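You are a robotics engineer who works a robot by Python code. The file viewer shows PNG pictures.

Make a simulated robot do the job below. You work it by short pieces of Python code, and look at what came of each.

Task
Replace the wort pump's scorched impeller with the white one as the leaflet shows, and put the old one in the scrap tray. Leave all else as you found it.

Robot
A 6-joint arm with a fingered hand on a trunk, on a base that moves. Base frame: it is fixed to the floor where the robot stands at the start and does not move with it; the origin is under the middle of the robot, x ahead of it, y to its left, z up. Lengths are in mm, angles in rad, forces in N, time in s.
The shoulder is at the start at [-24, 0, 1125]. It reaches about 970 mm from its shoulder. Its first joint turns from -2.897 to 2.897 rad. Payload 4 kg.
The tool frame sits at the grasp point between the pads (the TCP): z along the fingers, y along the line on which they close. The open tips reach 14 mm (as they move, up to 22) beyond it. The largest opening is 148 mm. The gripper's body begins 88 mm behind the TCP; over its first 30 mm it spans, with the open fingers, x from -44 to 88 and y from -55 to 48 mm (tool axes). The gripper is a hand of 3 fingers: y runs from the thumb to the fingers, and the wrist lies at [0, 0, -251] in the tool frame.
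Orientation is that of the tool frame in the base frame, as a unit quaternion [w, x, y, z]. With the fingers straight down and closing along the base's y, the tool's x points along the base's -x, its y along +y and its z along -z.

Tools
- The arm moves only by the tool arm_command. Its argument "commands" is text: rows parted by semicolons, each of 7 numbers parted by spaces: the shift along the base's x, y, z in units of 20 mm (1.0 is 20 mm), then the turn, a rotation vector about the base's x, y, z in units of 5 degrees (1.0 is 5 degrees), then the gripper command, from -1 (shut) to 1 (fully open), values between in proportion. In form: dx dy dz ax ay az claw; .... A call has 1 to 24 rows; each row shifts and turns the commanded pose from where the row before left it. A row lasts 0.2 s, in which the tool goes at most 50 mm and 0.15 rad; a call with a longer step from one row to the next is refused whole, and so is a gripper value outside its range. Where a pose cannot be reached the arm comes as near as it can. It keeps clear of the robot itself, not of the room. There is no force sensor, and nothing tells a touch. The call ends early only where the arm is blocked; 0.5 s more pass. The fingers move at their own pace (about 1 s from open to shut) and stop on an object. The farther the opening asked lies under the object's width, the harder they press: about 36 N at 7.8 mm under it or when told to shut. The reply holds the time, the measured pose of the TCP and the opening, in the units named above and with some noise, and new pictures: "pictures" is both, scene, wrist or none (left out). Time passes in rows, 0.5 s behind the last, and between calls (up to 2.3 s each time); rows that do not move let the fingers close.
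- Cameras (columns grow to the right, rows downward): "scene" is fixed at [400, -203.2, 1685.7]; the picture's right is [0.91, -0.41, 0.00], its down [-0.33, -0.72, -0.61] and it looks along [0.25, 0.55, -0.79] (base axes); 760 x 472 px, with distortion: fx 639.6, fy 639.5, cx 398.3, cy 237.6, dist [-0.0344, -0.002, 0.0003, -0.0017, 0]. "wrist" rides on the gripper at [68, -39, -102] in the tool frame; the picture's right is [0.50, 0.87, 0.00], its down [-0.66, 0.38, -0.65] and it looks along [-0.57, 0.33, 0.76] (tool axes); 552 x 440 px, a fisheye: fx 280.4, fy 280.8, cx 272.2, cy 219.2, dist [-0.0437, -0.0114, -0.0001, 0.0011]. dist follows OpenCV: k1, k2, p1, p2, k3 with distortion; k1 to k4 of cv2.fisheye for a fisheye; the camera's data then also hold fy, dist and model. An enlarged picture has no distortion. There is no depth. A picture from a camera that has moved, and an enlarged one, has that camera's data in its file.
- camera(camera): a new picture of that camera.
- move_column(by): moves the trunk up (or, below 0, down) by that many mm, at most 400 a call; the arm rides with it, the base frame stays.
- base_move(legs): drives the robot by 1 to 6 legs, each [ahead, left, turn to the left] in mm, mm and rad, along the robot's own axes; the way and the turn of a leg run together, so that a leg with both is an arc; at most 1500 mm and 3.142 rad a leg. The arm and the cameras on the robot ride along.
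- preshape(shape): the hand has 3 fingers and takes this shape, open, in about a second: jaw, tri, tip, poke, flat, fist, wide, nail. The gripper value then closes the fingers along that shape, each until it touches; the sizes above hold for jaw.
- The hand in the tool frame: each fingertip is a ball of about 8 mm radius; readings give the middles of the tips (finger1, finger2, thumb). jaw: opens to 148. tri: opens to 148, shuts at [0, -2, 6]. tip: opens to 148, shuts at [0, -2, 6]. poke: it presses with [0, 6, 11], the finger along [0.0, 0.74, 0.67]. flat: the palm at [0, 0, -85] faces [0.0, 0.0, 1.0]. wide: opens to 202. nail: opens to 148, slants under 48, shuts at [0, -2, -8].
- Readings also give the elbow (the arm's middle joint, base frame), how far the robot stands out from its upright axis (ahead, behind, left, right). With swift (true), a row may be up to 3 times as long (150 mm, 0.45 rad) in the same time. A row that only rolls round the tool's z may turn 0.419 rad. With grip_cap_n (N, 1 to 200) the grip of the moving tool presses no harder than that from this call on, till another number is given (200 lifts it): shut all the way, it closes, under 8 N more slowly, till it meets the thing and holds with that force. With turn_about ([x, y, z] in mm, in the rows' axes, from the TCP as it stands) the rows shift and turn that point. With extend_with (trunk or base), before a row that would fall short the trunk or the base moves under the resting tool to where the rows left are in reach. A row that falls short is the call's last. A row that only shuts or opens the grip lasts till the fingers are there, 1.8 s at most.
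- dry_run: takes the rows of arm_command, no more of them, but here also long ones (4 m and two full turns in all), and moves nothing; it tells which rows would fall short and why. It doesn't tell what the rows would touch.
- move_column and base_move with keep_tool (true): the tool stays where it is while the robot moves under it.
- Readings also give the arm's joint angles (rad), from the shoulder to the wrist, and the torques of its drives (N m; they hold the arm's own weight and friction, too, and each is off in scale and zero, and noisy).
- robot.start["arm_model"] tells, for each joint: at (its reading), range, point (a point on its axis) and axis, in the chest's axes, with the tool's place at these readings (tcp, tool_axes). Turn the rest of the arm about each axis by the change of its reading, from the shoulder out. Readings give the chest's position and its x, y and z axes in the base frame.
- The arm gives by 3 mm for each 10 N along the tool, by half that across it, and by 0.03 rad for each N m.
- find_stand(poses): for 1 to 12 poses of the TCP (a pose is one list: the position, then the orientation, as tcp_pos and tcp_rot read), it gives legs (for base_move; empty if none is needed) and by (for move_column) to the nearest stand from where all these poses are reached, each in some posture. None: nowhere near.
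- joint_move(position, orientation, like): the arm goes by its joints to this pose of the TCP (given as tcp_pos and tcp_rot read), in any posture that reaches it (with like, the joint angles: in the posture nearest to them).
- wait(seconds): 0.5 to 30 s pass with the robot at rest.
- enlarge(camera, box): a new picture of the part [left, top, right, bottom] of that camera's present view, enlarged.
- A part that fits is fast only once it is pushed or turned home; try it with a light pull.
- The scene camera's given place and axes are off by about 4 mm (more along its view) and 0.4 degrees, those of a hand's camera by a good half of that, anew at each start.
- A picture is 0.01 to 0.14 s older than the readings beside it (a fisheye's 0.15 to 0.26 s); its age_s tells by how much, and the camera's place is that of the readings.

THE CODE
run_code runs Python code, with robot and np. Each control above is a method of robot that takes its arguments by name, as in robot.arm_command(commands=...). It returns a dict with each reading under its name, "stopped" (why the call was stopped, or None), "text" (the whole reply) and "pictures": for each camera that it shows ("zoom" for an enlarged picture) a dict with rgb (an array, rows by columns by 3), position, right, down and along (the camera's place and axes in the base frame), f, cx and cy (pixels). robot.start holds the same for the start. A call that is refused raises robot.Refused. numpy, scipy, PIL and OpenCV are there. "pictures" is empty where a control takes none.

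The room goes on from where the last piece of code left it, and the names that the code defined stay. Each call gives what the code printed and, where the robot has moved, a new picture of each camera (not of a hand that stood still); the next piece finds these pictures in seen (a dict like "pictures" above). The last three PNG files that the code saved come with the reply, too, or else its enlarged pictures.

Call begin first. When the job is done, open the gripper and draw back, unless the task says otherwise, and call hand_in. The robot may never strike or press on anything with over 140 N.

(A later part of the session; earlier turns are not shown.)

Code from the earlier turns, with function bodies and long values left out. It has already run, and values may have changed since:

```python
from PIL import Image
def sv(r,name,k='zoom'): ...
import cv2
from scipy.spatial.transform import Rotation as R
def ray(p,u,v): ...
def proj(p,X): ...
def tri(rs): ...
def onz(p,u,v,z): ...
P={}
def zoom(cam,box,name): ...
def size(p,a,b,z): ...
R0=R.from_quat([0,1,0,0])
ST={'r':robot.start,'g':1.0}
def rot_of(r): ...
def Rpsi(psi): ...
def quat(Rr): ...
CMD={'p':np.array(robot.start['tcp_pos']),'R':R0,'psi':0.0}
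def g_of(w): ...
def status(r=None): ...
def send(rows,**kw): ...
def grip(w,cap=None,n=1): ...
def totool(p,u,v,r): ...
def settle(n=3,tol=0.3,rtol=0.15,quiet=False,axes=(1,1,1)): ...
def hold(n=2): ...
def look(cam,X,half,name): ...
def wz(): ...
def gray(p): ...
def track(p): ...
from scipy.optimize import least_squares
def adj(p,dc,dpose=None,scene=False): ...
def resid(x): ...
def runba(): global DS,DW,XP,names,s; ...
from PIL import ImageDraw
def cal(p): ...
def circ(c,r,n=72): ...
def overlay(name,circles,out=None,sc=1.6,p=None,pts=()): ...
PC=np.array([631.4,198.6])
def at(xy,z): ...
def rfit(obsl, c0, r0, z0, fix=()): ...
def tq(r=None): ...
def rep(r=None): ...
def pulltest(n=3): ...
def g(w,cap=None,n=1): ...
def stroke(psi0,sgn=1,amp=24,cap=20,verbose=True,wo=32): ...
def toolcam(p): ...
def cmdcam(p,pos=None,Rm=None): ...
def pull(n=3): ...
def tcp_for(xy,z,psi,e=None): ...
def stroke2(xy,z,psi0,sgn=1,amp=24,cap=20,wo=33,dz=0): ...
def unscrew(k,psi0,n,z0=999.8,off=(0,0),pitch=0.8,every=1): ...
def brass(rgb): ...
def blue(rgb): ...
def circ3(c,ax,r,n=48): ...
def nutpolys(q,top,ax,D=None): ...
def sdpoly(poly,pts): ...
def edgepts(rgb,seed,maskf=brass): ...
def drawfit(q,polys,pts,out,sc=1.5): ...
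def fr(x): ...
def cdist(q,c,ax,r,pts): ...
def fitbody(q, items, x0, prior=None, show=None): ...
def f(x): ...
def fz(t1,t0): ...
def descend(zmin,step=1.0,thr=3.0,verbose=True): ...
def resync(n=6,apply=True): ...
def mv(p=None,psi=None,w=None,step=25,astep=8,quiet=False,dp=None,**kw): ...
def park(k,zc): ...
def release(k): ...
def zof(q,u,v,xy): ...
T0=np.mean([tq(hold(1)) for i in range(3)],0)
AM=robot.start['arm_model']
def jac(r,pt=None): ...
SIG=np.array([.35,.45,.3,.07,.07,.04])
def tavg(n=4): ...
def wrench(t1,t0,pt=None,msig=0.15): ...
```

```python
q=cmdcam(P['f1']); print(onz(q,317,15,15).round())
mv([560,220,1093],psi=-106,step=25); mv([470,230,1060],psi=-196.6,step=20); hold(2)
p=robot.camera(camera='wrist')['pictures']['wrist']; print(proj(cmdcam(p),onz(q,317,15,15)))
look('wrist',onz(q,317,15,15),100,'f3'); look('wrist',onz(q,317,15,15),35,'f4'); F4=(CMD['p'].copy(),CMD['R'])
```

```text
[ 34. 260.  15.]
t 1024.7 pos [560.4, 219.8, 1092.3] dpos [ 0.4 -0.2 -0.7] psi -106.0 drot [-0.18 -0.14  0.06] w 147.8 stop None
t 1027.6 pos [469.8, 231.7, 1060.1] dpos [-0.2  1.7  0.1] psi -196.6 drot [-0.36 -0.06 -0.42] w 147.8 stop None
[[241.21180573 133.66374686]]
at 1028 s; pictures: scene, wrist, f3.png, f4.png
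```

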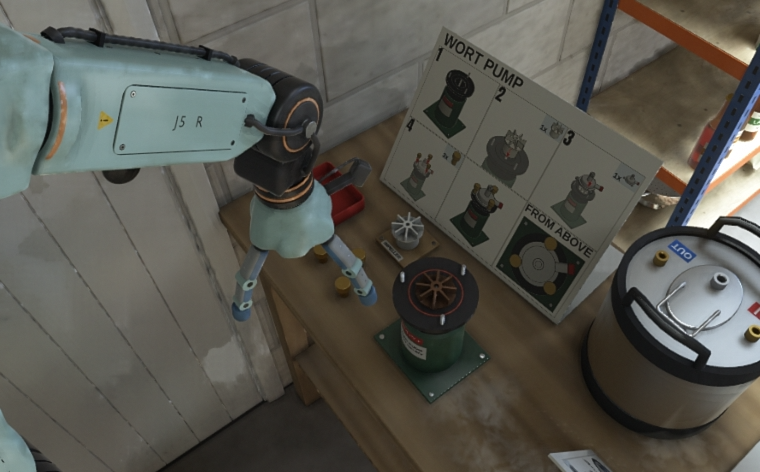

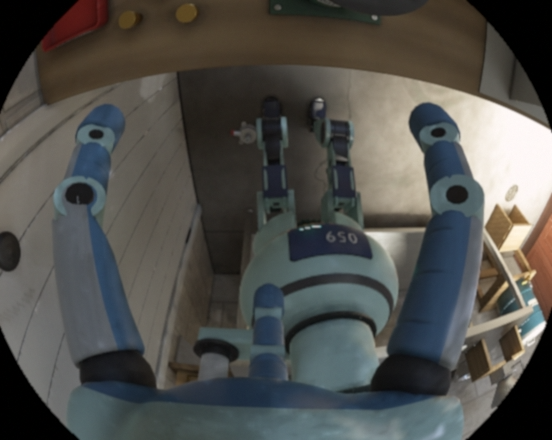

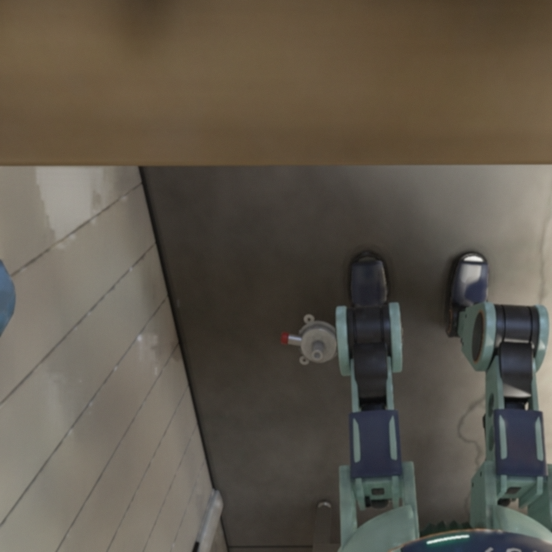

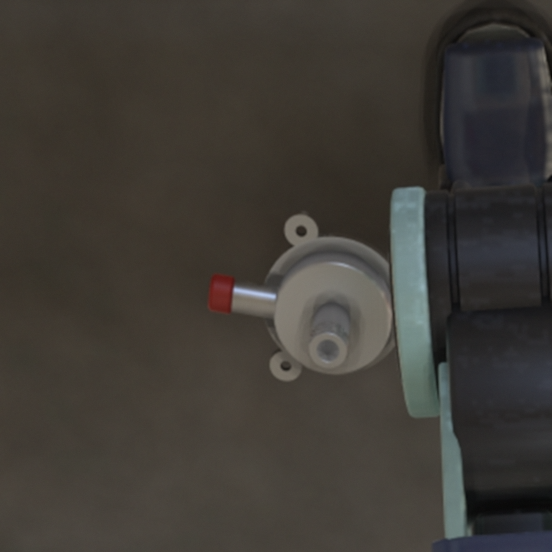

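```python
q=cmdcam(P['f4'])
e1=onz(q,301,230,5.5); e2=onz(q,285,366,5.5); it=onz(q,328,349,65); rd=onz(q,221,293,15)
print(e1.round(1),e2.round(1),np.linalg.norm(e1-e2),it.round(1),rd.round(1))
p=robot.camera(camera='wrist')['pictures']['wrist']; q=cmdcam(p)
def floormap(q,x0,x1,y0,y1,res,z=0,out='map.png',gain=1.4,gs=200):
    xs=np.arange(x0,x1,res); ys=np.arange(y1,y0,-res)
    XX,YY=np.meshgrid(xs,ys); X=np.stack([XX.ravel(),YY.ravel(),np.full(XX.size,float(z))],1)
    uv=proj(q,X); uv[((X-q['position'])@q['along'])<20]=-10
    uv=uv.reshape(*XX.shape,2).astype(np.float32)
    m=cv2.remap(q['rgb'],uv[...,0],uv[...,1],cv2.INTER_CUBIC); im=Image.fromarray(np.clip(m*gain,0,255).astype(np.uint8)); d=ImageDraw.Draw(im)
    for x in range(int(np.ceil(x0/gs)*gs),x1,gs): d.line([(x-x0)/res,0,(x-x0)/res,im.height],fill='cyan'); d.text(((x-x0)/res+2,2),str(x))
    for y in range(int(np.ceil(y0/gs)*gs),y1,gs): d.line([0,(y1-y)/res,im.width,(y1-y)/res],fill='cyan'); d.text((2,(y1-y)/res+2),str(y))
    im.save(out)
floormap(q,-1600,700,-1300,800,2.5)
zoom('wrist',[100,50,500,370],'f5')
```

```text
[ 76.5 256.8   5.5] [-14.3 252.3   5.5] 90.91888524175106 [ 31.5 228.   65. ] [ 29.2 299.   15. ]
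at 1028 s; pictures: map.png, f5.png
```

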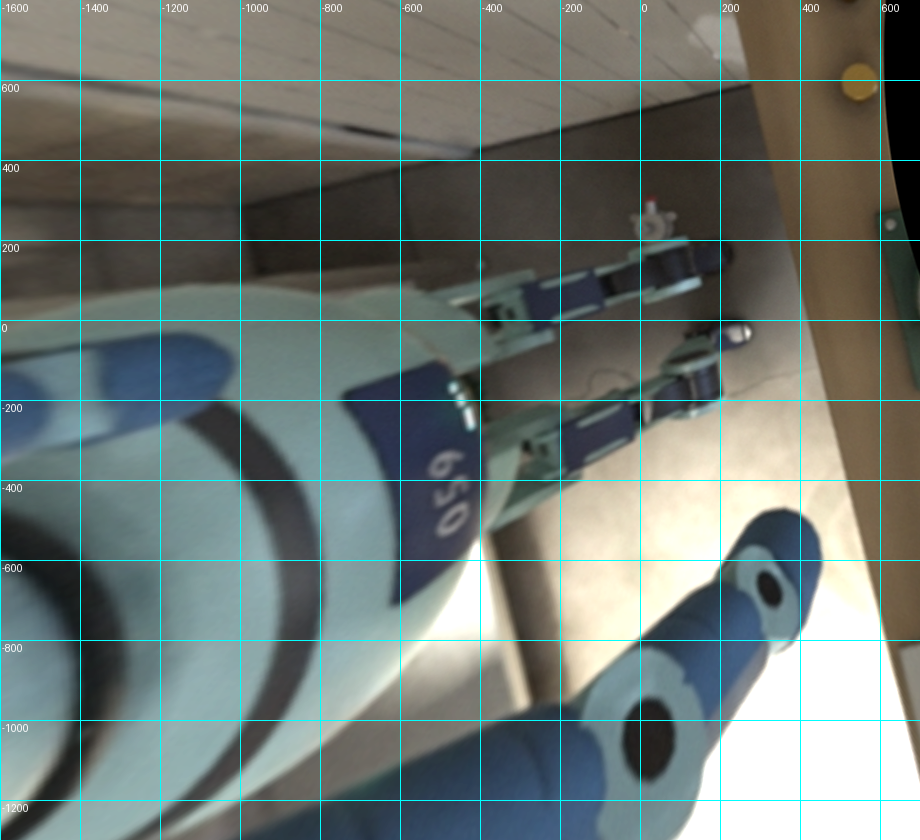

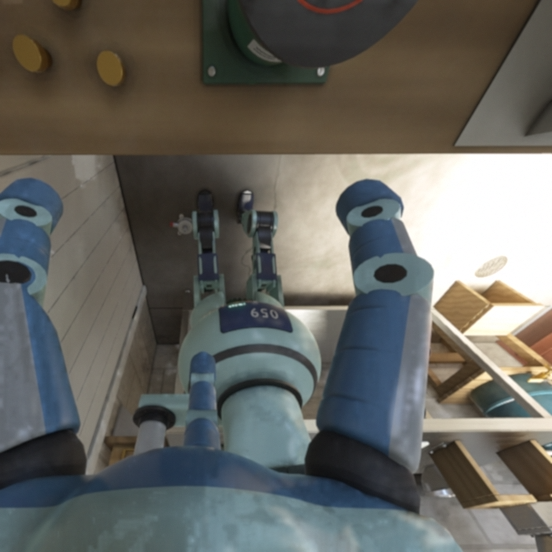

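```python
print({k:v for k,v in P['f4'].items() if k!='rgb'})
XC=np.array([60,230,50.])
mv([380,330,1000],step=25); hold(2); look('wrist',XC,40,'f6'); F6=(CMD['p'].copy(),CMD['R'])
mv([370,300,900],psi=-170,step=20); hold(2); look('wrist',XC,45,'f7'); F7=(CMD['p'].copy(),CMD['R'])
```

```text
{'position': array([ 546.2,  250.5, 1161.8]), 'right': array([ 0.2299, -0.9732,  0.005 ]), 'down': array([-0.735 , -0.1704,  0.6563]), 'along': array([-0.6379, -0.1545, -0.7544]), 'f': 1892.6, 'cx': 501.1, 'cy': 900.9, 'age_s': 0.194}
t 1029.8 pos [379.8, 329.6, 999.6] dpos [-0.2 -0.4 -0.4] psi -196.6 drot [-0.45  0.07 -0.2 ] w 147.8 stop None
t 1032.0 pos [369.4, 299.6, 899.6] dpos [-0.6 -0.4 -0.4] psi -170.0 drot [-0.35  0.08 -0.36] w 147.8 stop None
at 1033 s; pictures: scene, wrist, f6.png, f7.png
```

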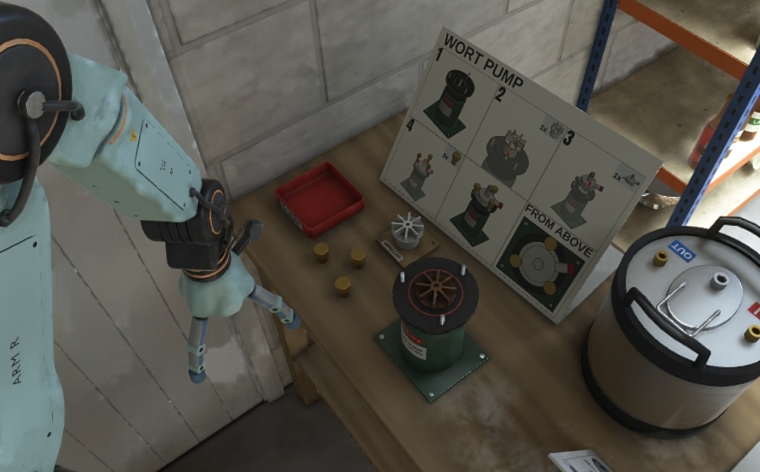

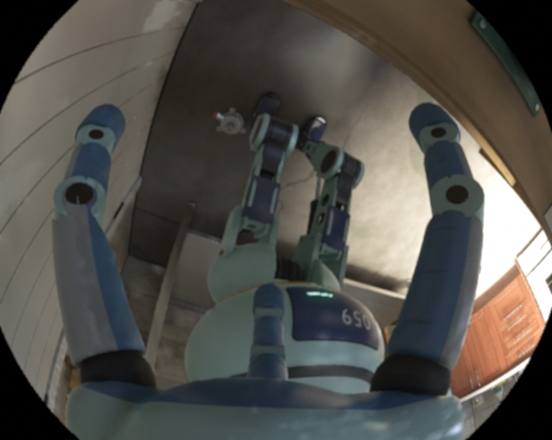

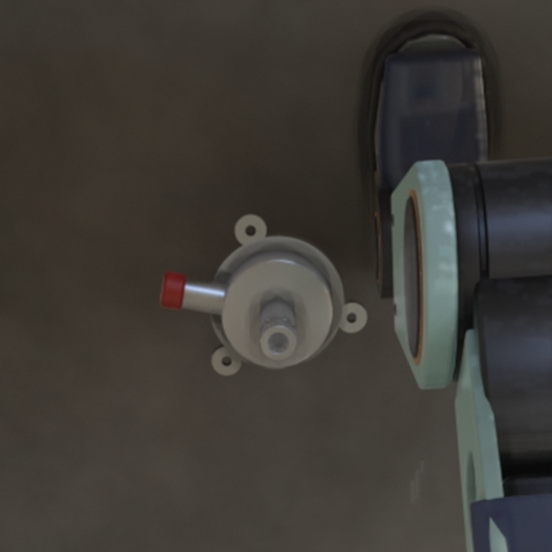

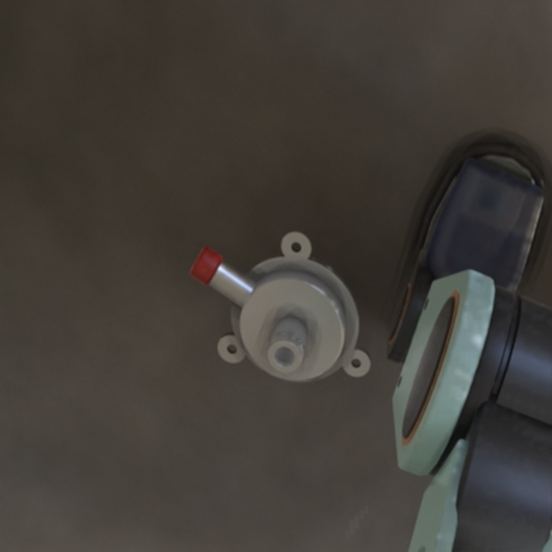

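```python
q4=cmdcam(P['f4'],*F4); q6=cmdcam(P['f6'],*F6); q7=cmdcam(P['f7'],*F7)
o={'e1':[(q4,301,230),(q6,250,230),(q7,296,247)],'e2':[(q4,285,366),(q6,226,361),(q7,231,349)],'e3':[(q6,351,318),(q7,356,363)],'in':[(q4,328,349),(q6,278,343),(q7,285,356)]}
FX={}
for k,v in o.items():
    X,e=tri([ray(*a) for a in v]); FX[k]=X; print(k,X.round(1),e)
for q,pp in [(q6,[(250,230),(226,361),(351,318)]),(q7,[(296,247),(231,349),(356,363)])]:
    for z in [5,50,100]:
        Xs=np.array([onz(q,*a,z) for a in pp]); print(z,Xs.mean(0).round(1),np.linalg.norm(Xs-np.roll(Xs,1,0),axis=1).round(1))
    L3=np.array([[48.1*np.cos(a),48.1*np.sin(a),0] for a in np.radians([0,120,240])]+[[0,0,59]])
for q,pp in [(q6,[(250,230),(226,361),(351,318),(278,343)]),(q7,[(296,247),(231,349),(356,363),(285,356)])]:
    f=lambda x:(proj(q,x[:3]+R.from_rotvec(x[3:]).apply(L3))-np.array(pp)).ravel()
    s=least_squares(f,[40,230,20,0,0,.5]); print(s.x[:3].round(1),R.from_rotvec(s.x[3:]).apply([0,0,1]).round(3),s.fun.round(1))
```

```text
e1 [117.2 256.  105.8] [0.2, 1.7, 1.6]
e2 [ 35.1 251.8 107.1] [0.3, 1.7, 1.6]
e3 [110.9 196.6 186.7] [1.7, 1.7]
in [ 77.1 229.6 162.5] [0.1, 2.0, 1.9]
5 [ 38.  220.2   5. ] [90.9 91.  90.7]
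50 [ 55.2 225.3  50. ] [87.2 87.3 86.9]
100 [ 74.2 231.  100. ] [83.  83.2 82.8]
5 [ 38.4 215.3   5. ] [91.7 92.  92.3]
50 [ 56.1 221.2  50. ] [87.6 87.9 88.2]
100 [ 75.8 227.9 100. ] [83.  83.2 83.5]
[ 72.9 230.6  96.5] [ 0.002 -0.005  1.   ] [ 0.1  0.2 -0.2  0.   0.2 -0.1 -0.1 -0.1]
[ 74.7 227.5  97.1] [ 0.013 -0.005  1.   ] [ 0.1 -0.3  0.2  0.2 -0.3  0.  -0.   0.1]
at 1033 s; pictures: none, as the robot has not moved
```

```python
X,e=tri([ray(q4,492,3),ray(q6,433,18),ray(q7,503,137)]); print('toe',X.round(1),e)
X,e=tri([ray(q4,494,27),ray(q6,434,38),ray(q7,500,157)]); print('toe2',X.round(1),e)
X,e=tri([ray(q6,417,487),ray(q7,357,523)]); print('mark',X.round(1),e)
ims=[]
for n in ['f4','f6','f7']:
    a=P[n]['rgb'].astype(float); ims.append(np.clip((a-25)*4,0,255).astype(np.uint8))
Image.fromarray(np.hstack(ims)).save('cmp.png')
zoom('wrist',[120,0,420,260],'f8')
```

```text
toe [226.8 170.8 -16.4] [0.8, 3.9, 4.0]
toe2 [219.  167.9  -0.7] [1.2, 2.6, 3.0]
mark [-53.9  92.1  33.8] [2.4, 2.4]
at 1033 s; pictures: cmp.png, f8.png
```

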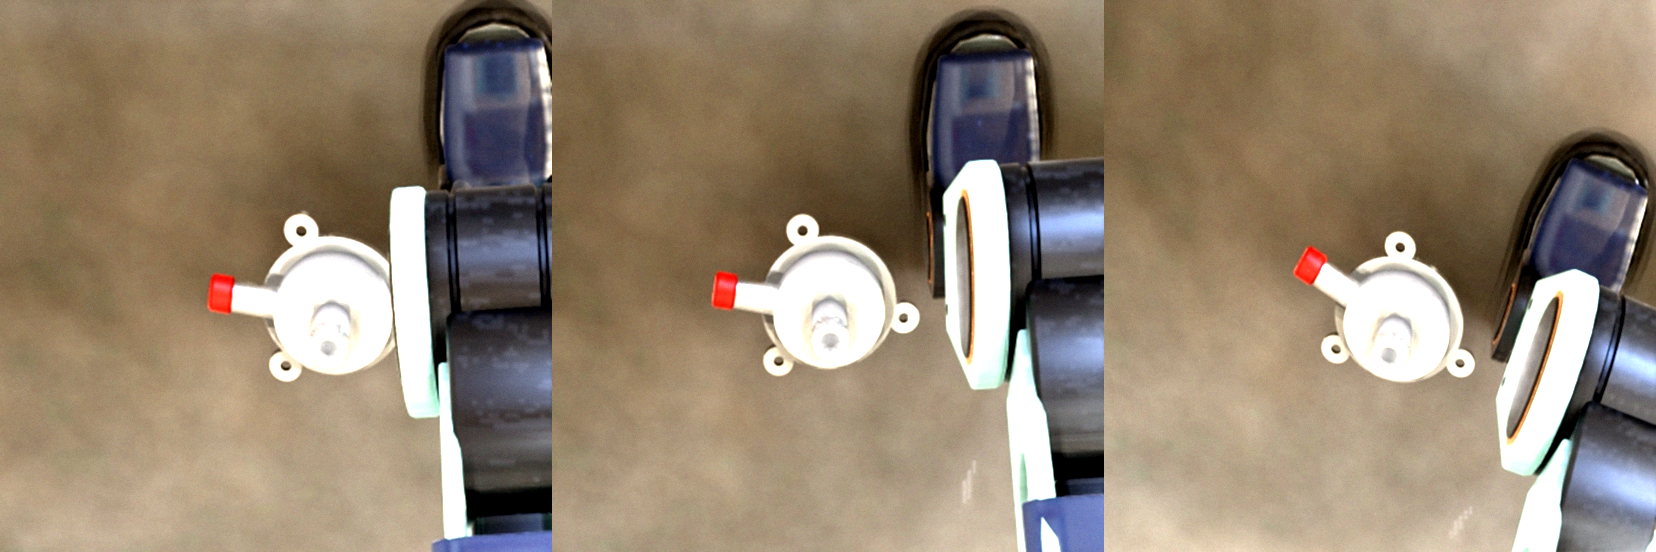

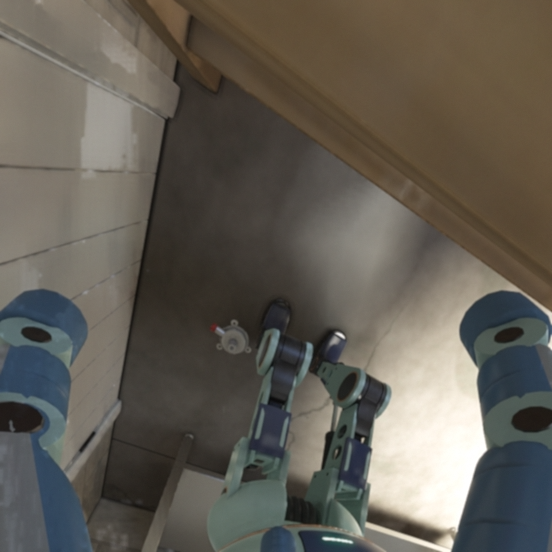

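```python
COV=np.array([75,229,92.])
def dry(p,Rm,frm=None):
    d=(np.array(p)-CMD['p'])/20; rv=(Rm*CMD['R'].inv()).as_rotvec(degrees=True)/5
    return robot.dry_run(commands='%f %f %f %f %f %f %f'%(*d,*rv,ST['g']))['text']
hd=0.239; AH=np.array([np.cos(hd),np.sin(hd),0]); LF=np.array([-np.sin(hd),np.cos(hd),0])
for tilt in [0,25,45,70]:
    for ps in [-28,-88,32]:
        Rm=R.from_rotvec(-AH*np.radians(tilt))*Rpsi(ps)
        try: print(tilt,ps,Rm.apply([0,0,1]).round(2),dry(COV+[0,0,45],Rm).replace('\n',' | ')[:500])
        except robot.Refused as e: print('ref',e)
```

```text
0 -28 [ 0.  0. -1.] would fall short: row 1 (row 1: joint 6 at its end (1 is at the shoulder); short by 723.0 mm and 2.182 rad; the last pose is in reach with the trunk moved by -200.0 mm; with extend_with the robot looks for a place from which the rows are in reach) | fingertips at the last pose, as now bent (base frame): [[33.0, 298.0, 131.0], [157.0, 231.0, 131.0], [36.0, 156.0, 131.0]]
0 -88 [ 0.  0. -1.] would fall short: row 1 (row 1: joint 6 at its end (1 is at the shoulder); short by 727.0 mm and 1.274 rad; no clear posture reaches the last pose from here; it does with the base -200.0 mm ahead and 0.0 to the left and the trunk moved by -150.0; with extend_with the robot looks for a place from which the rows are in reach) | fingertips at the last pose, as now bent (base frame): [[114.0, 300.0, 131.0], [118.0, 159.0, 131.0], [-7.0, 226.0, 131.0]]
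0 32 [ 0.  0. -1.] would fall short: row 1 (row 1: joint 6 at its end (1 is at the shoulder); short by 747.0 mm and 2.496 rad; no clear posture reaches the last pose from here; it does with the base -318.0 mm ahead and 318.0 to the left and the trunk moved by -150.0; with extend_with the robot looks for a place from which the rows are in reach) | fingertips at the last pose, as now bent (base frame): [[-6.0, 226.0, 131.0], [114.0, 301.0, 131.0], [118.0, 159.0, 131.0]]
25 -28 [ 0.1  -0.41 -0.91] would fall short: row 1 (row 1: joint 6 at its end (1 is at the shoulder); short by 641.0 mm and 1.937 rad; the last pose is in reach with the trunk moved by -200.0 mm; with extend_with the robot looks for a place from which the rows are in reach) | fingertips at the last pose, as now bent (base frame): [[35.0, 288.0, 99.0], [157.0, 230.0, 139.0], [36.0, 159.0, 157.0]]
25 -88 [ 0.1  -0.41 -0.91] would fall short: row 1 (row 1: joint 6 at its end (1 is at the shoulder); short by 690.0 mm and 1.239 rad; no clear posture reaches the last pose from here; with extend_with the robot looks for a place from which the rows are in reach) | fingertips at the last pose, as now bent (base frame): [[116.0, 292.0, 107.0], [117.0, 164.0, 165.0], [-6.0, 222.0, 124.0]]
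25 32 [ 0.1  -0.41 -0.91] would fall short: row 1 (row 1: joint 6 at its end (1 is at the shoulder); short by 769.0 mm and 2.601 rad; no clear posture reaches the last pose from here; with extend_with the robot looks for a place from which the rows are in reach) | fingertips at the last pose, as now bent (base frame): [[-5.0, 222.0, 125.0], [116.0, 293.0, 106.0], [117.0, 163.0, 164.0]]
45 -28 [ 0.17 -0.69 -0.71] would fall short: row 1 (row 1: the arm would meet the robot's body; short by 263.0 mm and 0.82 rad; no clear posture reaches the last pose from here; with extend_with the robot looks for a place from which the rows are in reach) | fingertips at the last pose, as now bent (base frame): [[39.0, 272.0, 78.0], [157.0, 232.0, 145.0], [33.0, 169.0, 176.0]]
45 -88 [ 0.17 -0.69 -0.71] would fall short: row 1 (row 1: joint 6 at its end (1 is at the shoulder); short by 581.0 mm and 1.117 rad; no clear posture reaches the last pose from here; with extend_with the robot looks for a place from which the rows are in reach) | fingertips at the last pose, as now bent (base frame): [[119.0, 279.0, 91.0], [114.0, 177.0, 188.0], [-5.0, 217.0, 121.0]]
45 32 [ 0.17 -0.69 -0.71] would fall short: row 1 (row 1: joint 6 at its end (1 is at the shoulder); short by 779.0 mm and 2.653 rad; no clear posture reaches the last pose from here; with extend_with the robot looks for a place from which the rows are in reach) | fingertips at the last pose, as now bent (base frame): [[-4.0, 217.0, 121.0], [119.0, 279.0, 90.0], [114.0, 177.0, 188.0]]
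70 -28 [ 0.22 -0.91 -0.34] would fall short: row 1 (row 1: joint 2 at its end (1 is at the shoulder); short by 296.0 mm and 0.942 rad; no clear posture reaches the last pose from here; with extend_with the robot looks for a place from which the rows are in reach) | fingertips at the last pose, as now bent (base frame): [[46.0, 243.0, 63.0], [156.0, 237.0, 151.0], [28.0, 189.0, 192.0]]
70 -88 [ 0.22 -0.91 -0.34] would fall short: row 1 (row 1: the arm would meet the robot's body; short by 305.0 mm and 0.681 rad; no clear posture reaches the last pose from here; with extend_with the robot looks for a place from which the rows are in reach) | fingertips at the last pose, as now bent (base frame): [[124.0, 256.0, 79.0], [108.0, 203.0, 208.0], [-3.0, 209.0, 119.0]]
70 32 [ 0.22 -0.91 -0.34] would fall short: row 1 (row 1: joint 6 at its end (1 is at the shoulder); short by 787.0 mm and 2.705 rad; no clear posture reaches the last pose from here; with extend_with the robot looks for a place from which the rows are in reach) | fingertips at the last pose, as now bent (base frame): [[-2.0, 210.0, 119.0], [124.0, 256.0, 78.0], [108.0, 203.0, 208.0]]
at 1033 s; pictures: scene, wrist
```

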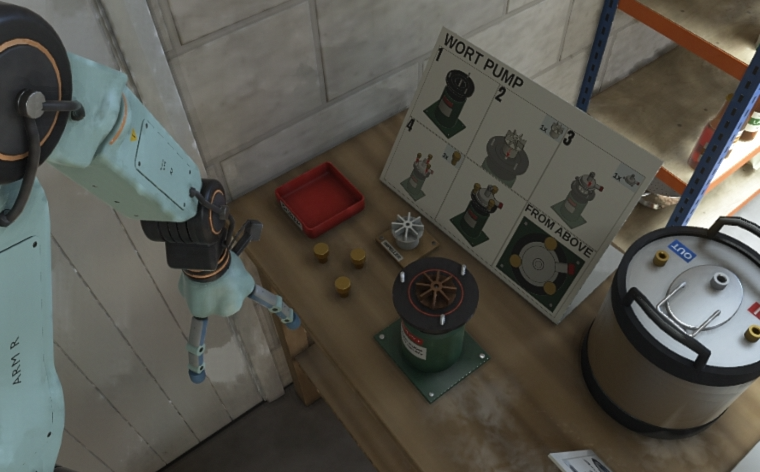

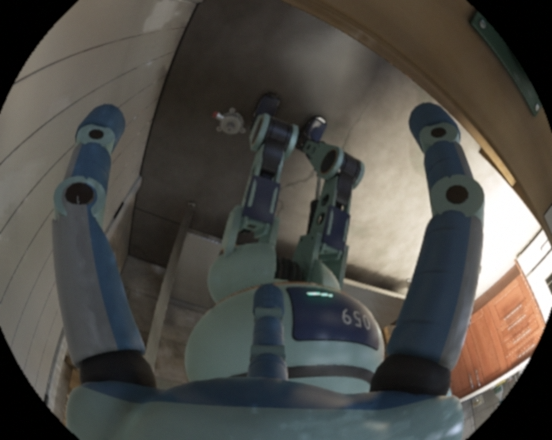

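```python
def sync(r):
    ST['r']=r; CMD['p']=np.array(r['tcp_pos']); CMD['R']=rot_of(r)
    a=(CMD['R']*R0.inv()).as_euler('zyx',degrees=True)[0]
    CMD['psi']=a+360*round((CMD['psi']-a)/360)
r=robot.base_move(legs=[[-50,0,0]]); sync(r); print(r['text']); hold(2)
look('wrist',XC,45,'f9'); F9=(CMD['p'].copy(),CMD['R'])
```

```text
clock: 1034.6
tcp_pos: [319.0, 288.2, 898.1]
tcp_rot: [0.002, 0.996, 0.084, 0.0]
grip_width: 147.8
shape: jaw
fingertips: [[70.0, 41.0, 5.7], [-70.7, 40.8, 6.8], [0.2, -82.3, 5.1]]
joint angles: [-0.632, 0.279, 0.0, 2.386, -0.218, 0.38, 2.471]
joint torques: [-1.36, -13.82, 0.42, -3.77, -0.06, 0.06, 0.04]
elbow: [235.2, 151.7, 1454.9]
trunk travel left (down, up): [-275.0, 42.0]
robot x, y, heading: [125.1, 40.9, 0.235]
stands out: [345.0, 278.0, 386.0, 260.0]
chest position: [69.6, 27.5, 1129.4]
chest axes: [[0.9636, 0.2324, -0.1318], [-0.2345, 0.9721, 0.0], [0.1281, 0.0309, 0.9913]]
at 1035 s; pictures: scene, wrist, f9.png
```

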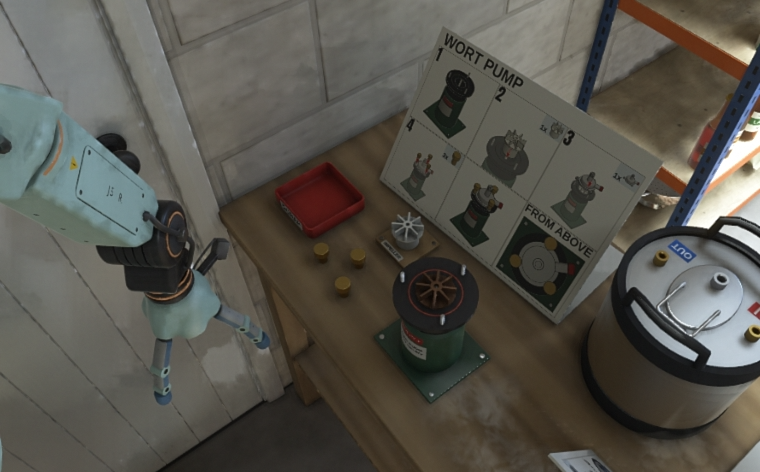

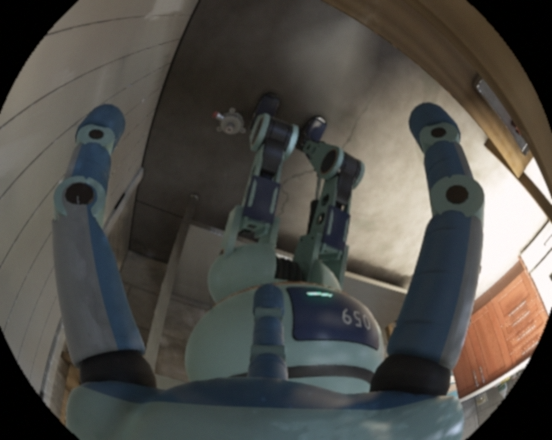

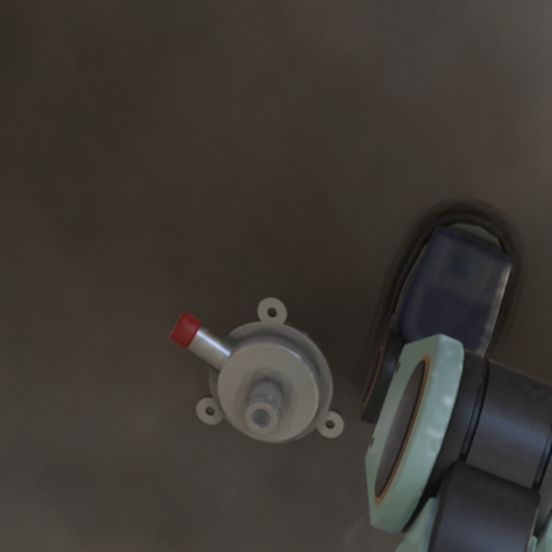

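```python
r=robot.base_move(legs=[[-30,-220,0]]); sync(r); print(r['text']); hold(2)
def rf():
    x,y,h=ST['r']['robot x, y, heading']; return np.array([x,y,0]),np.array([np.cos(h),np.sin(h),0]),np.array([-np.sin(h),np.cos(h),0])
def rb(a,l,z):
    O,A,L_=rf(); return O+A*a+L_*l+[0,0,z]
def torb(X):
    O,A,L_=rf(); d=np.array(X)-O; return np.array([d@A,d@L_,d[2]]).round(1)
look('wrist',rb(-55,195,95),45,'f9'); zoom('wrist',[0,100,552,440],'f10')
```

```text
clock: 1037.7
tcp_pos: [342.5, 63.4, 899.4]
tcp_rot: [0.002, 0.997, 0.081, -0.001]
grip_width: 147.8
shape: jaw
fingertips: [[70.0, 41.0, 5.7], [-70.7, 40.8, 6.8], [0.2, -82.3, 5.1]]
joint angles: [-0.632, 0.279, 0.0, 2.386, -0.218, 0.38, 2.471]
joint torques: [-1.26, -13.12, 0.31, -3.63, -0.1, 0.1, 0.12]
elbow: [256.4, -71.5, 1457.3]
trunk travel left (down, up): [-275.0, 42.0]
robot x, y, heading: [144.6, -182.8, 0.228]
stands out: [346.0, 278.0, 387.0, 260.0]
chest position: [93.2, -195.8, 1129.6]
chest axes: [[0.9653, 0.225, -0.1323], [-0.2271, 0.9739, -0.0005], [0.1287, 0.0305, 0.9912]]
at 1038 s; pictures: scene, wrist, f9.png, f10.png
```

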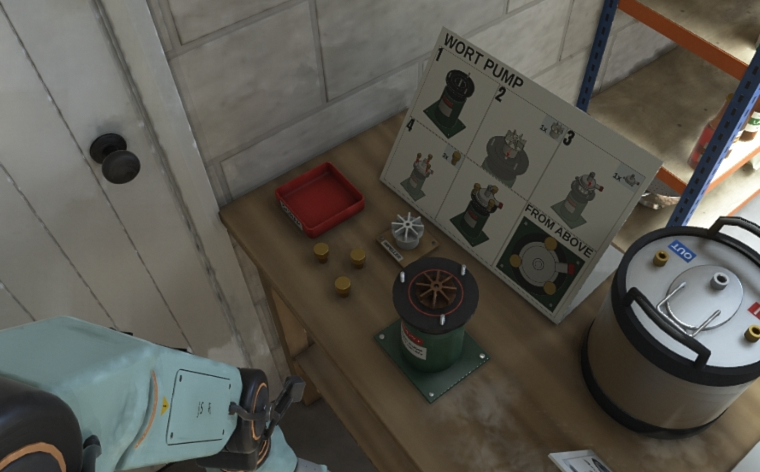

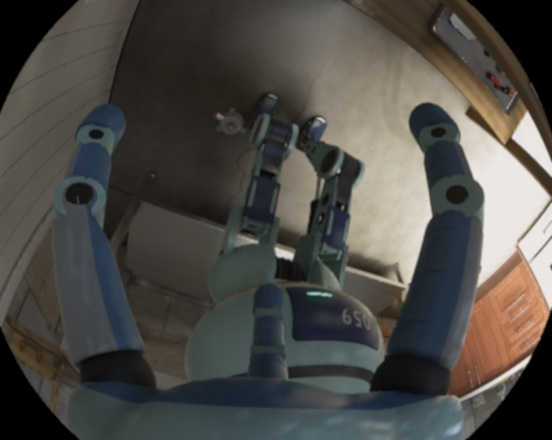

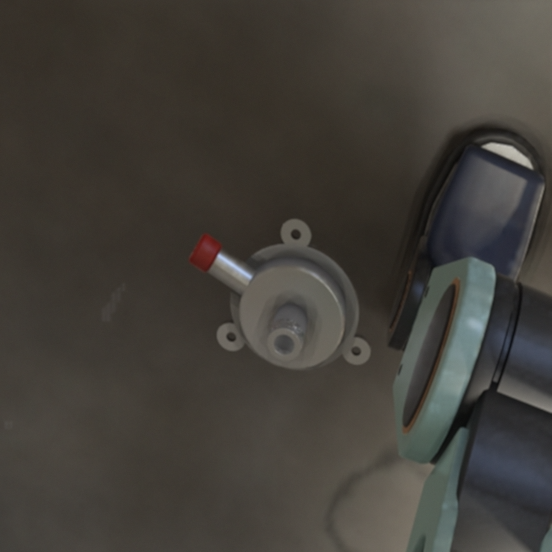

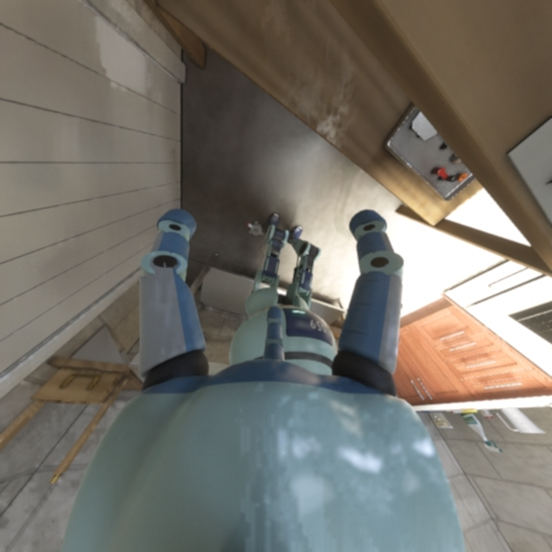

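```python
def drypath(pts):
    p=CMD['p'].copy(); ps=CMD['psi']; rows=[]
    for X,psi in pts:
        d=(np.array(X)-p)/20; rows.append('%f %f %f 0 0 %f %f'%(*d,(psi-ps)/5,ST['g'])); p=np.array(X); ps=psi
    return robot.dry_run(commands='; '.join(rows))['text']
# level the tool exactly
e=(Rpsi(CMD['psi'])*CMD['R'].inv()).as_rotvec(degrees=True); print(e); CMD['R']=Rpsi(CMD['psi'])
g(60)
print(drypath([(rb(230,300,880),-100),(rb(150,420,800),-28),(rb(0,430,700),-28),(rb(-30,400,560),-28)]))
```

```text
[ 0.2376418  -0.09562887  0.00019832]
every row is in reach
fingertips at the last pose, as now bent (base frame): [[8.0, 229.0, 553.0], [62.0, 200.0, 553.0], [9.0, 166.0, 553.0]]
at 1040 s; pictures: scene, wrist
```

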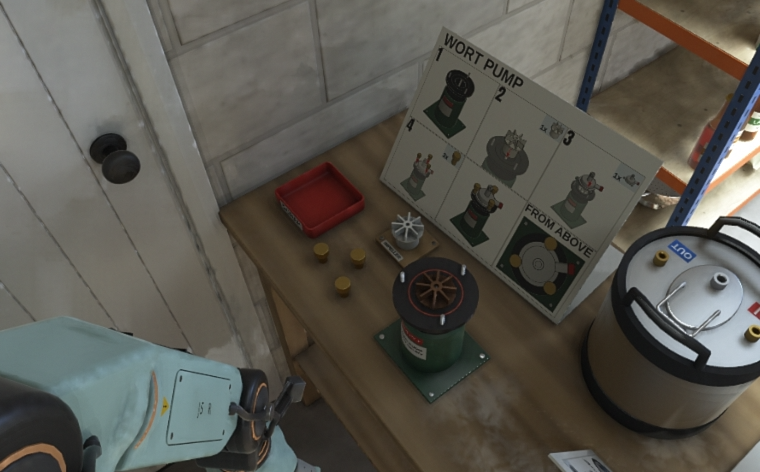

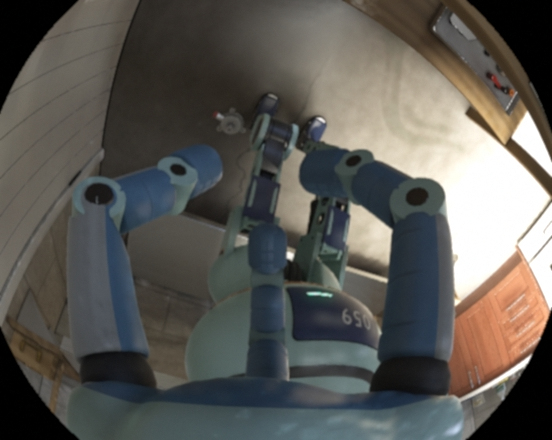

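```python
mv(rb(230,300,880),psi=-100,step=20); mv(rb(150,420,800),psi=-28,step=20); print(ST['r']['joint angles'],ST['r']['stands out'])
mv(rb(0,430,700),step=20); mv(rb(-30,400,560),step=20); print(ST['r']['text'])
```

```text
t 1042.8 pos [300.7, 161.0, 879.7] dpos [-0.2  0.  -0.3] psi -100.0 drot [-0.26 -0.22 -0.14] w 60.5 stop None
t 1045.2 pos [200.5, 257.7, 799.4] dpos [ 4.6 -2.  -0.6] psi -28.0 drot [ 0.14 -0.39  0.09] w 60.5 stop None
[-1.159, 0.747, 0.0, 1.977, -0.347, 0.382, 0.625] [260.0, 278.0, 492.0, 260.0]
t 1047.7 pos [47.5, 237.5, 700.0] dpos [0.  1.9 0. ] psi -28.0 drot [ 0.25 -0.42 -0.02] w 60.5 stop None
t 1049.8 pos [26.6, 198.7, 558.4] dpos [ 1.5 -1.  -1.6] psi -28.0 drot [ 0.25 -0.42 -0.02] w 60.5 stop None
clock: 1049.8
tcp_pos: [26.6, 198.7, 558.4]
tcp_rot: [0.003, 0.242, 0.97, 0.003]
grip_width: 60.5
shape: jaw
fingertips: [[33.3, 19.4, 6.3], [-32.5, 18.3, 5.5], [0.3, -38.7, 5.8]]
joint angles: [-1.484, 1.382, 0.0, 1.792, -1.897, 0.147, 2.531]
joint torques: [-2.69, -22.18, 0.06, -0.52, -0.17, -0.01, 0.11]
elbow: [71.2, 182.4, 1152.2]
joints allow a turn about the tool's z of: [0.524, -5.585]
trunk travel left (down, up): [-275.0, 42.0]
robot x, y, heading: [144.7, -183.3, 0.228]
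stands out: [260.0, 278.0, 472.0, 260.0]
chest position: [93.1, -196.3, 1129.2]
chest axes: [[0.9653, 0.2251, -0.1322], [-0.2271, 0.9739, 0.0001], [0.1288, 0.03, 0.9912]]
at 1050 s; pictures: scene, wrist
```

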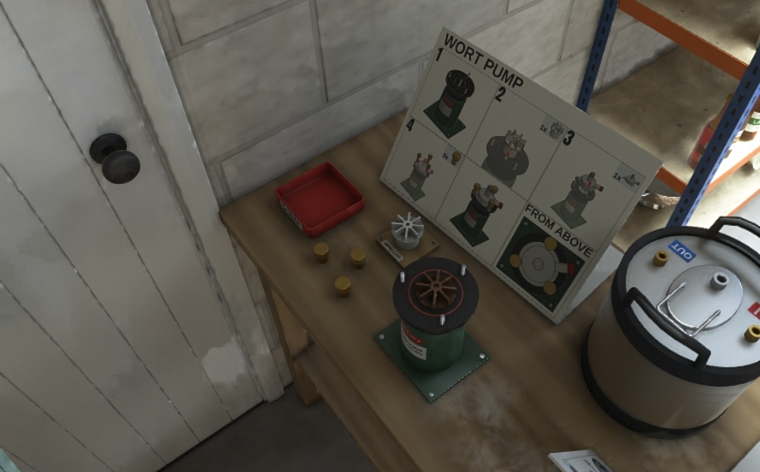

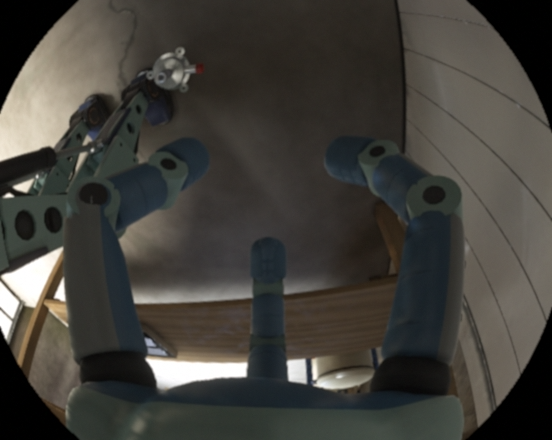

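```python
ja=list(ST['r']['joint angles']); like=[ja[0],ja[1],0,ja[3],ja[4]+np.pi,-ja[5],ja[6]-np.pi]
r=robot.joint_move(position=list(map(float,CMD['p'])),orientation=quat(Rpsi(-28)),like=like); sync(r); print(r['text'])
r=robot.move_column(by=-120); sync(r); print(r['text'])
```

```text
clock: 1053.8
tcp_pos: [24.4, 198.8, 559.5]
tcp_rot: [-0.001, 0.24, 0.971, -0.001]
grip_width: 60.5
shape: jaw
fingertips: [[33.3, 19.4, 6.3], [-32.5, 18.3, 5.5], [0.3, -38.7, 5.8]]
joint angles: [-1.497, 1.41, 0.0, 1.763, 1.239, -0.126, -0.595]
joint torques: [-2.91, -21.3, 0.19, -0.4, -0.01, -0.05, -0.02]
elbow: [68.8, 182.7, 1154.8]
trunk travel left (down, up): [-275.0, 42.0]
robot x, y, heading: [144.6, -183.2, 0.228]
stands out: [260.0, 270.0, 474.0, 260.0]
chest position: [96.8, -196.3, 1140.7]
chest axes: [[0.9668, 0.2255, -0.1202], [-0.2271, 0.9739, 0.0], [0.1171, 0.0273, 0.9927]]
clock: 1055.7
tcp_pos: [25.4, 200.2, 440.2]
tcp_rot: [-0.001, 0.24, 0.971, -0.001]
grip_width: 60.5
shape: jaw
fingertips: [[33.3, 19.4, 6.3], [-32.5, 18.3, 5.5], [0.3, -38.7, 5.8]]
joint angles: [-1.4, 1.388, 0.0, 1.772, 1.319, -0.195, -0.775]
joint torques: [-3.98, -21.02, -0.02, -0.85, 0.05, 0.12, 0.0]
elbow: [91.6, 181.2, 1032.1]
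trunk travel left (down, up): [-165.0, 152.0]
robot x, y, heading: [144.7, -183.2, 0.228]
stands out: [260.0, 314.0, 474.0, 260.0]
chest position: [81.1, -198.9, 1021.0]
chest axes: [[0.9559, 0.2229, -0.1914], [-0.2271, 0.9739, 0.0], [0.1864, 0.0435, 0.9815]]
at 1056 s; pictures: scene, wrist
```

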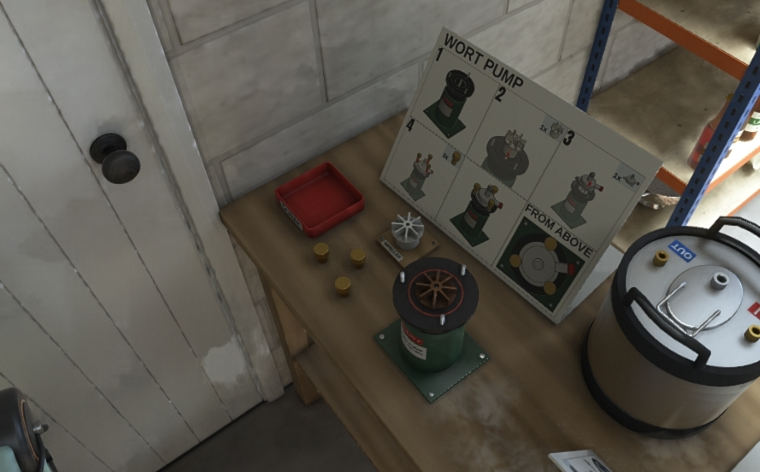

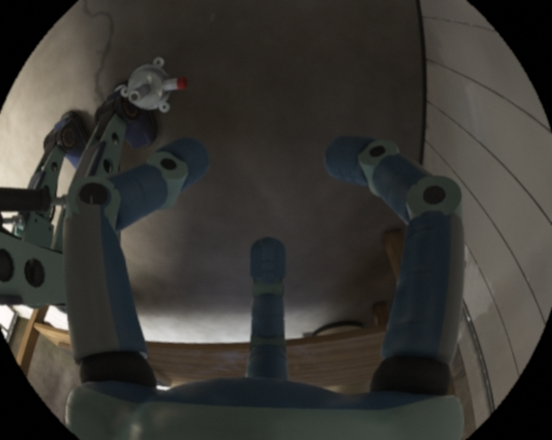

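```python
r=robot.move_column(by=-120); sync(r); print(r['text']); hold(2)
look('wrist',rb(-55,195,100),60,'g1'); G1=(CMD['p'].copy(),CMD['R'])
for w in (40,90):
    g0=ST['g']; ST['g']=g_of(w)
    for ps in (-28,-88,32,-148):
        print(w,ps,drypath([(rb(-55,300,230),ps),(rb(-55,195,200),ps),(rb(-55,195,140),ps),(rb(-55,195,113),ps)]).split('\n')[0])
    ST['g']=g0
```

```text
clock: 1057.7
tcp_pos: [25.3, 199.7, 321.1]
tcp_rot: [-0.001, 0.24, 0.971, -0.001]
grip_width: 60.5
shape: jaw
fingertips: [[33.3, 19.4, 6.3], [-32.5, 18.3, 5.5], [0.3, -38.7, 5.8]]
joint angles: [-1.407, 1.384, 0.0, 1.775, 1.342, -0.241, -0.791]
joint torques: [-4.83, -20.68, -0.17, -1.21, -0.02, 0.15, -0.05]
elbow: [107.7, 187.5, 909.4]
trunk travel left (down, up): [-45.0, 272.0]
robot x, y, heading: [144.6, -183.3, 0.228]
stands out: [260.0, 314.0, 474.0, 260.0]
chest position: [97.5, -196.3, 898.9]
chest axes: [[0.9461, 0.2206, -0.2369], [-0.2271, 0.9739, 0.0], [0.2307, 0.0538, 0.9715]]
40 -28 every row is in reach
40 -88 every row is in reach
40 32 every row is in reach
40 -148 every row is in reach
90 -28 every row is in reach
90 -88 every row is in reach
90 32 every row is in reach
90 -148 every row is in reach
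at 1058 s; pictures: scene, wrist, g1.png
```

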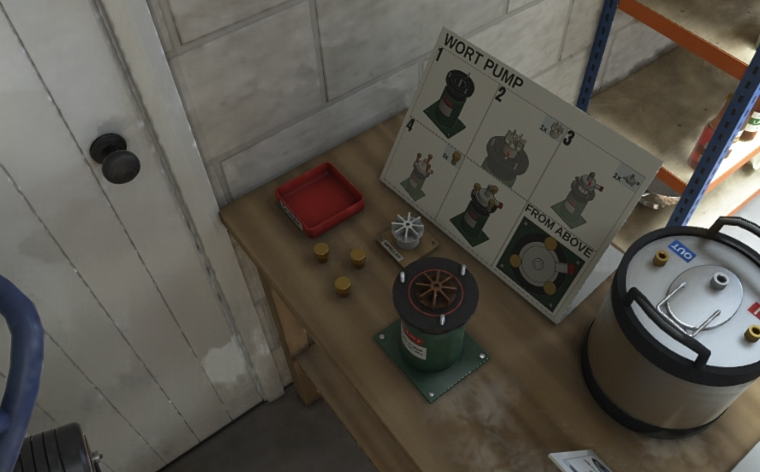

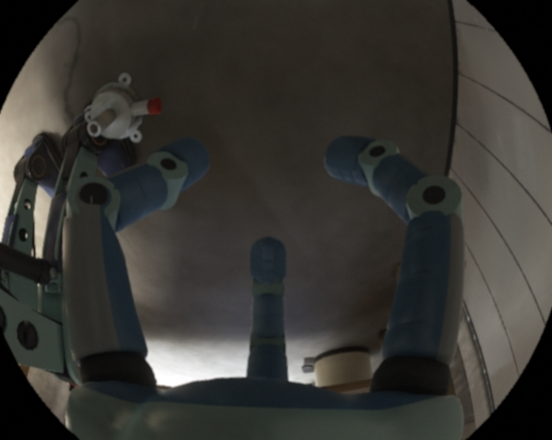

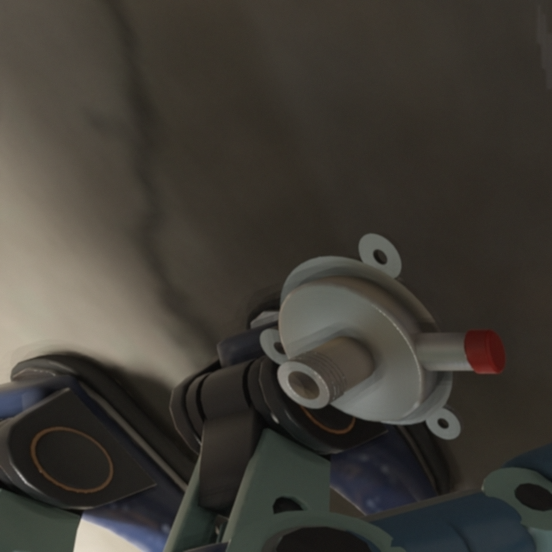

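```python
def fitcover(q,pp,x0,idx=(0,1,2,3)):
    f=lambda x:(proj(q,x[:3]+R.from_rotvec(x[3:]).apply(L3[list(idx)]))-np.array(pp)).ravel()
    s=least_squares(f,x0); Rr=R.from_rotvec(s.x[3:]); e=Rr.apply([1,0,0])
    print('ear-plane centre',s.x[:3].round(1),'axis',Rr.apply([0,0,1]).round(3),'ear0 dir',np.degrees(np.arctan2(e[1],e[0])).round(1),s.fun.round(1)); return s.x
x=fitcover(cmdcam(P['g1'],*G1),[(443,423),(380,257),(277,346),(303,384)],np.r_[rb(-55,195,97),0,0,.55]); print(torb(x[:3]))
mv(rb(-50,360,330),psi=-106,step=15); hold(2); print(ST['r']['joint angles'])
zoom('wrist',[60,20,490,400],'g2'); G2=(CMD['p'].copy(),CMD['R'])
```

```text
ear-plane centre [46.2 -6.  98.4] axis [-0.002  0.015  1.   ] ear0 dir 31.8 [-1.3 -0.   0.6 -1.   0.5  0.5  0.1  0.5]
[-55.9 194.8  98.4]
t 1060.7 pos [14.7, 155.5, 328.0] dpos [ 0.1 -0.7 -2. ] psi -106.0 drot [ 0.04 -0.13 -0.26] w 60.5 stop None
[-1.449, 1.372, 0.0, 1.911, 0.951, -0.293, 1.023]
at 1061 s; pictures: scene, wrist, g2.png
```

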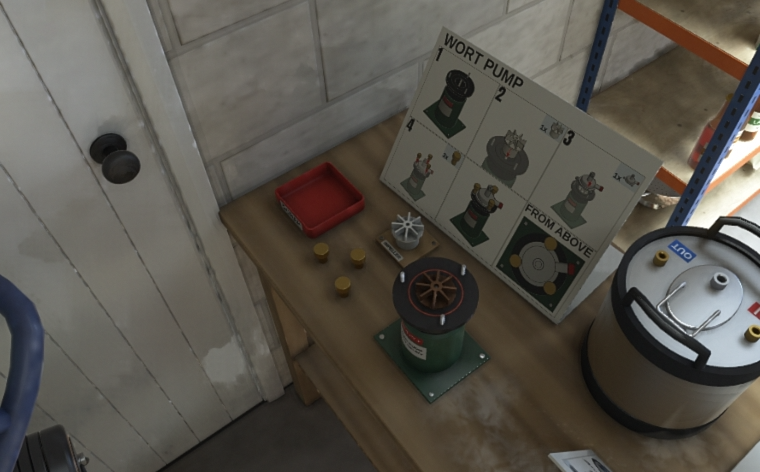

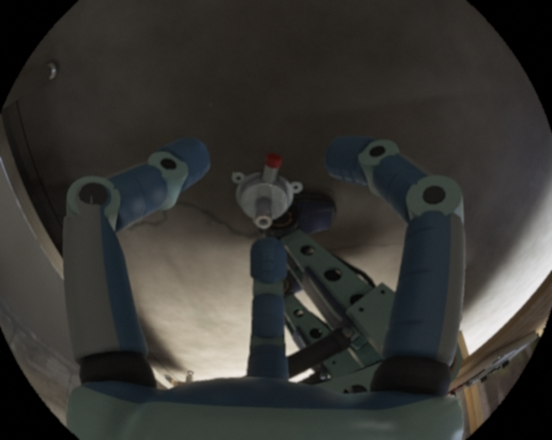

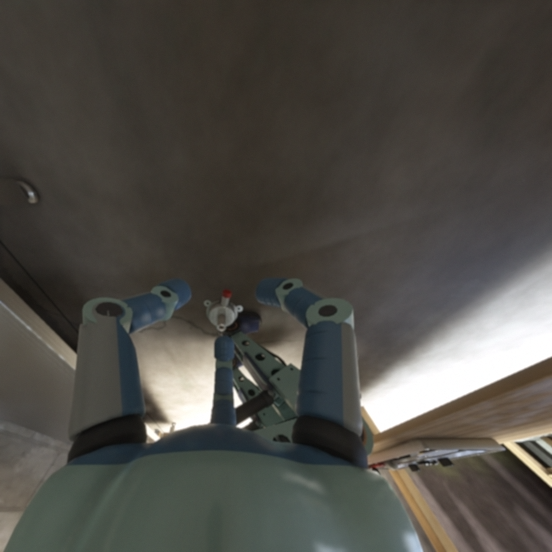

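```python
COV=x[:3].copy()
g(90); mv(rb(-55,320,240),psi=-18,step=15); hold(1); T0=tavg(2)
mv(at(COV,215),step=10); hold(2); print(ST['r']['joint angles'],ST['r']['joint torques'])
look('wrist',COV+[0,0,20],70,'g3'); G3=(CMD['p'].copy(),CMD['R'])
```

```text
t 1064.7 pos [19.3, 115.6, 240.0] dpos [ 0.5 -0.5  0. ] psi -18.0 drot [-0.03 -0.22 -0.3 ] w 89.5 stop None
t 1068.5 pos [45.6, -6.8, 214.3] dpos [-0.6 -0.8 -0.7] psi -18.0 drot [-0.03 -0.22 -0.3 ] w 89.5 stop None
[-1.251, 1.77, 0.0, 1.937, 0.372, -0.672, -0.075] [-3.88, -15.28, 0.43, 3.42, 0.04, 0.12, -0.01]
at 1069 s; pictures: scene, wrist, g3.png
```

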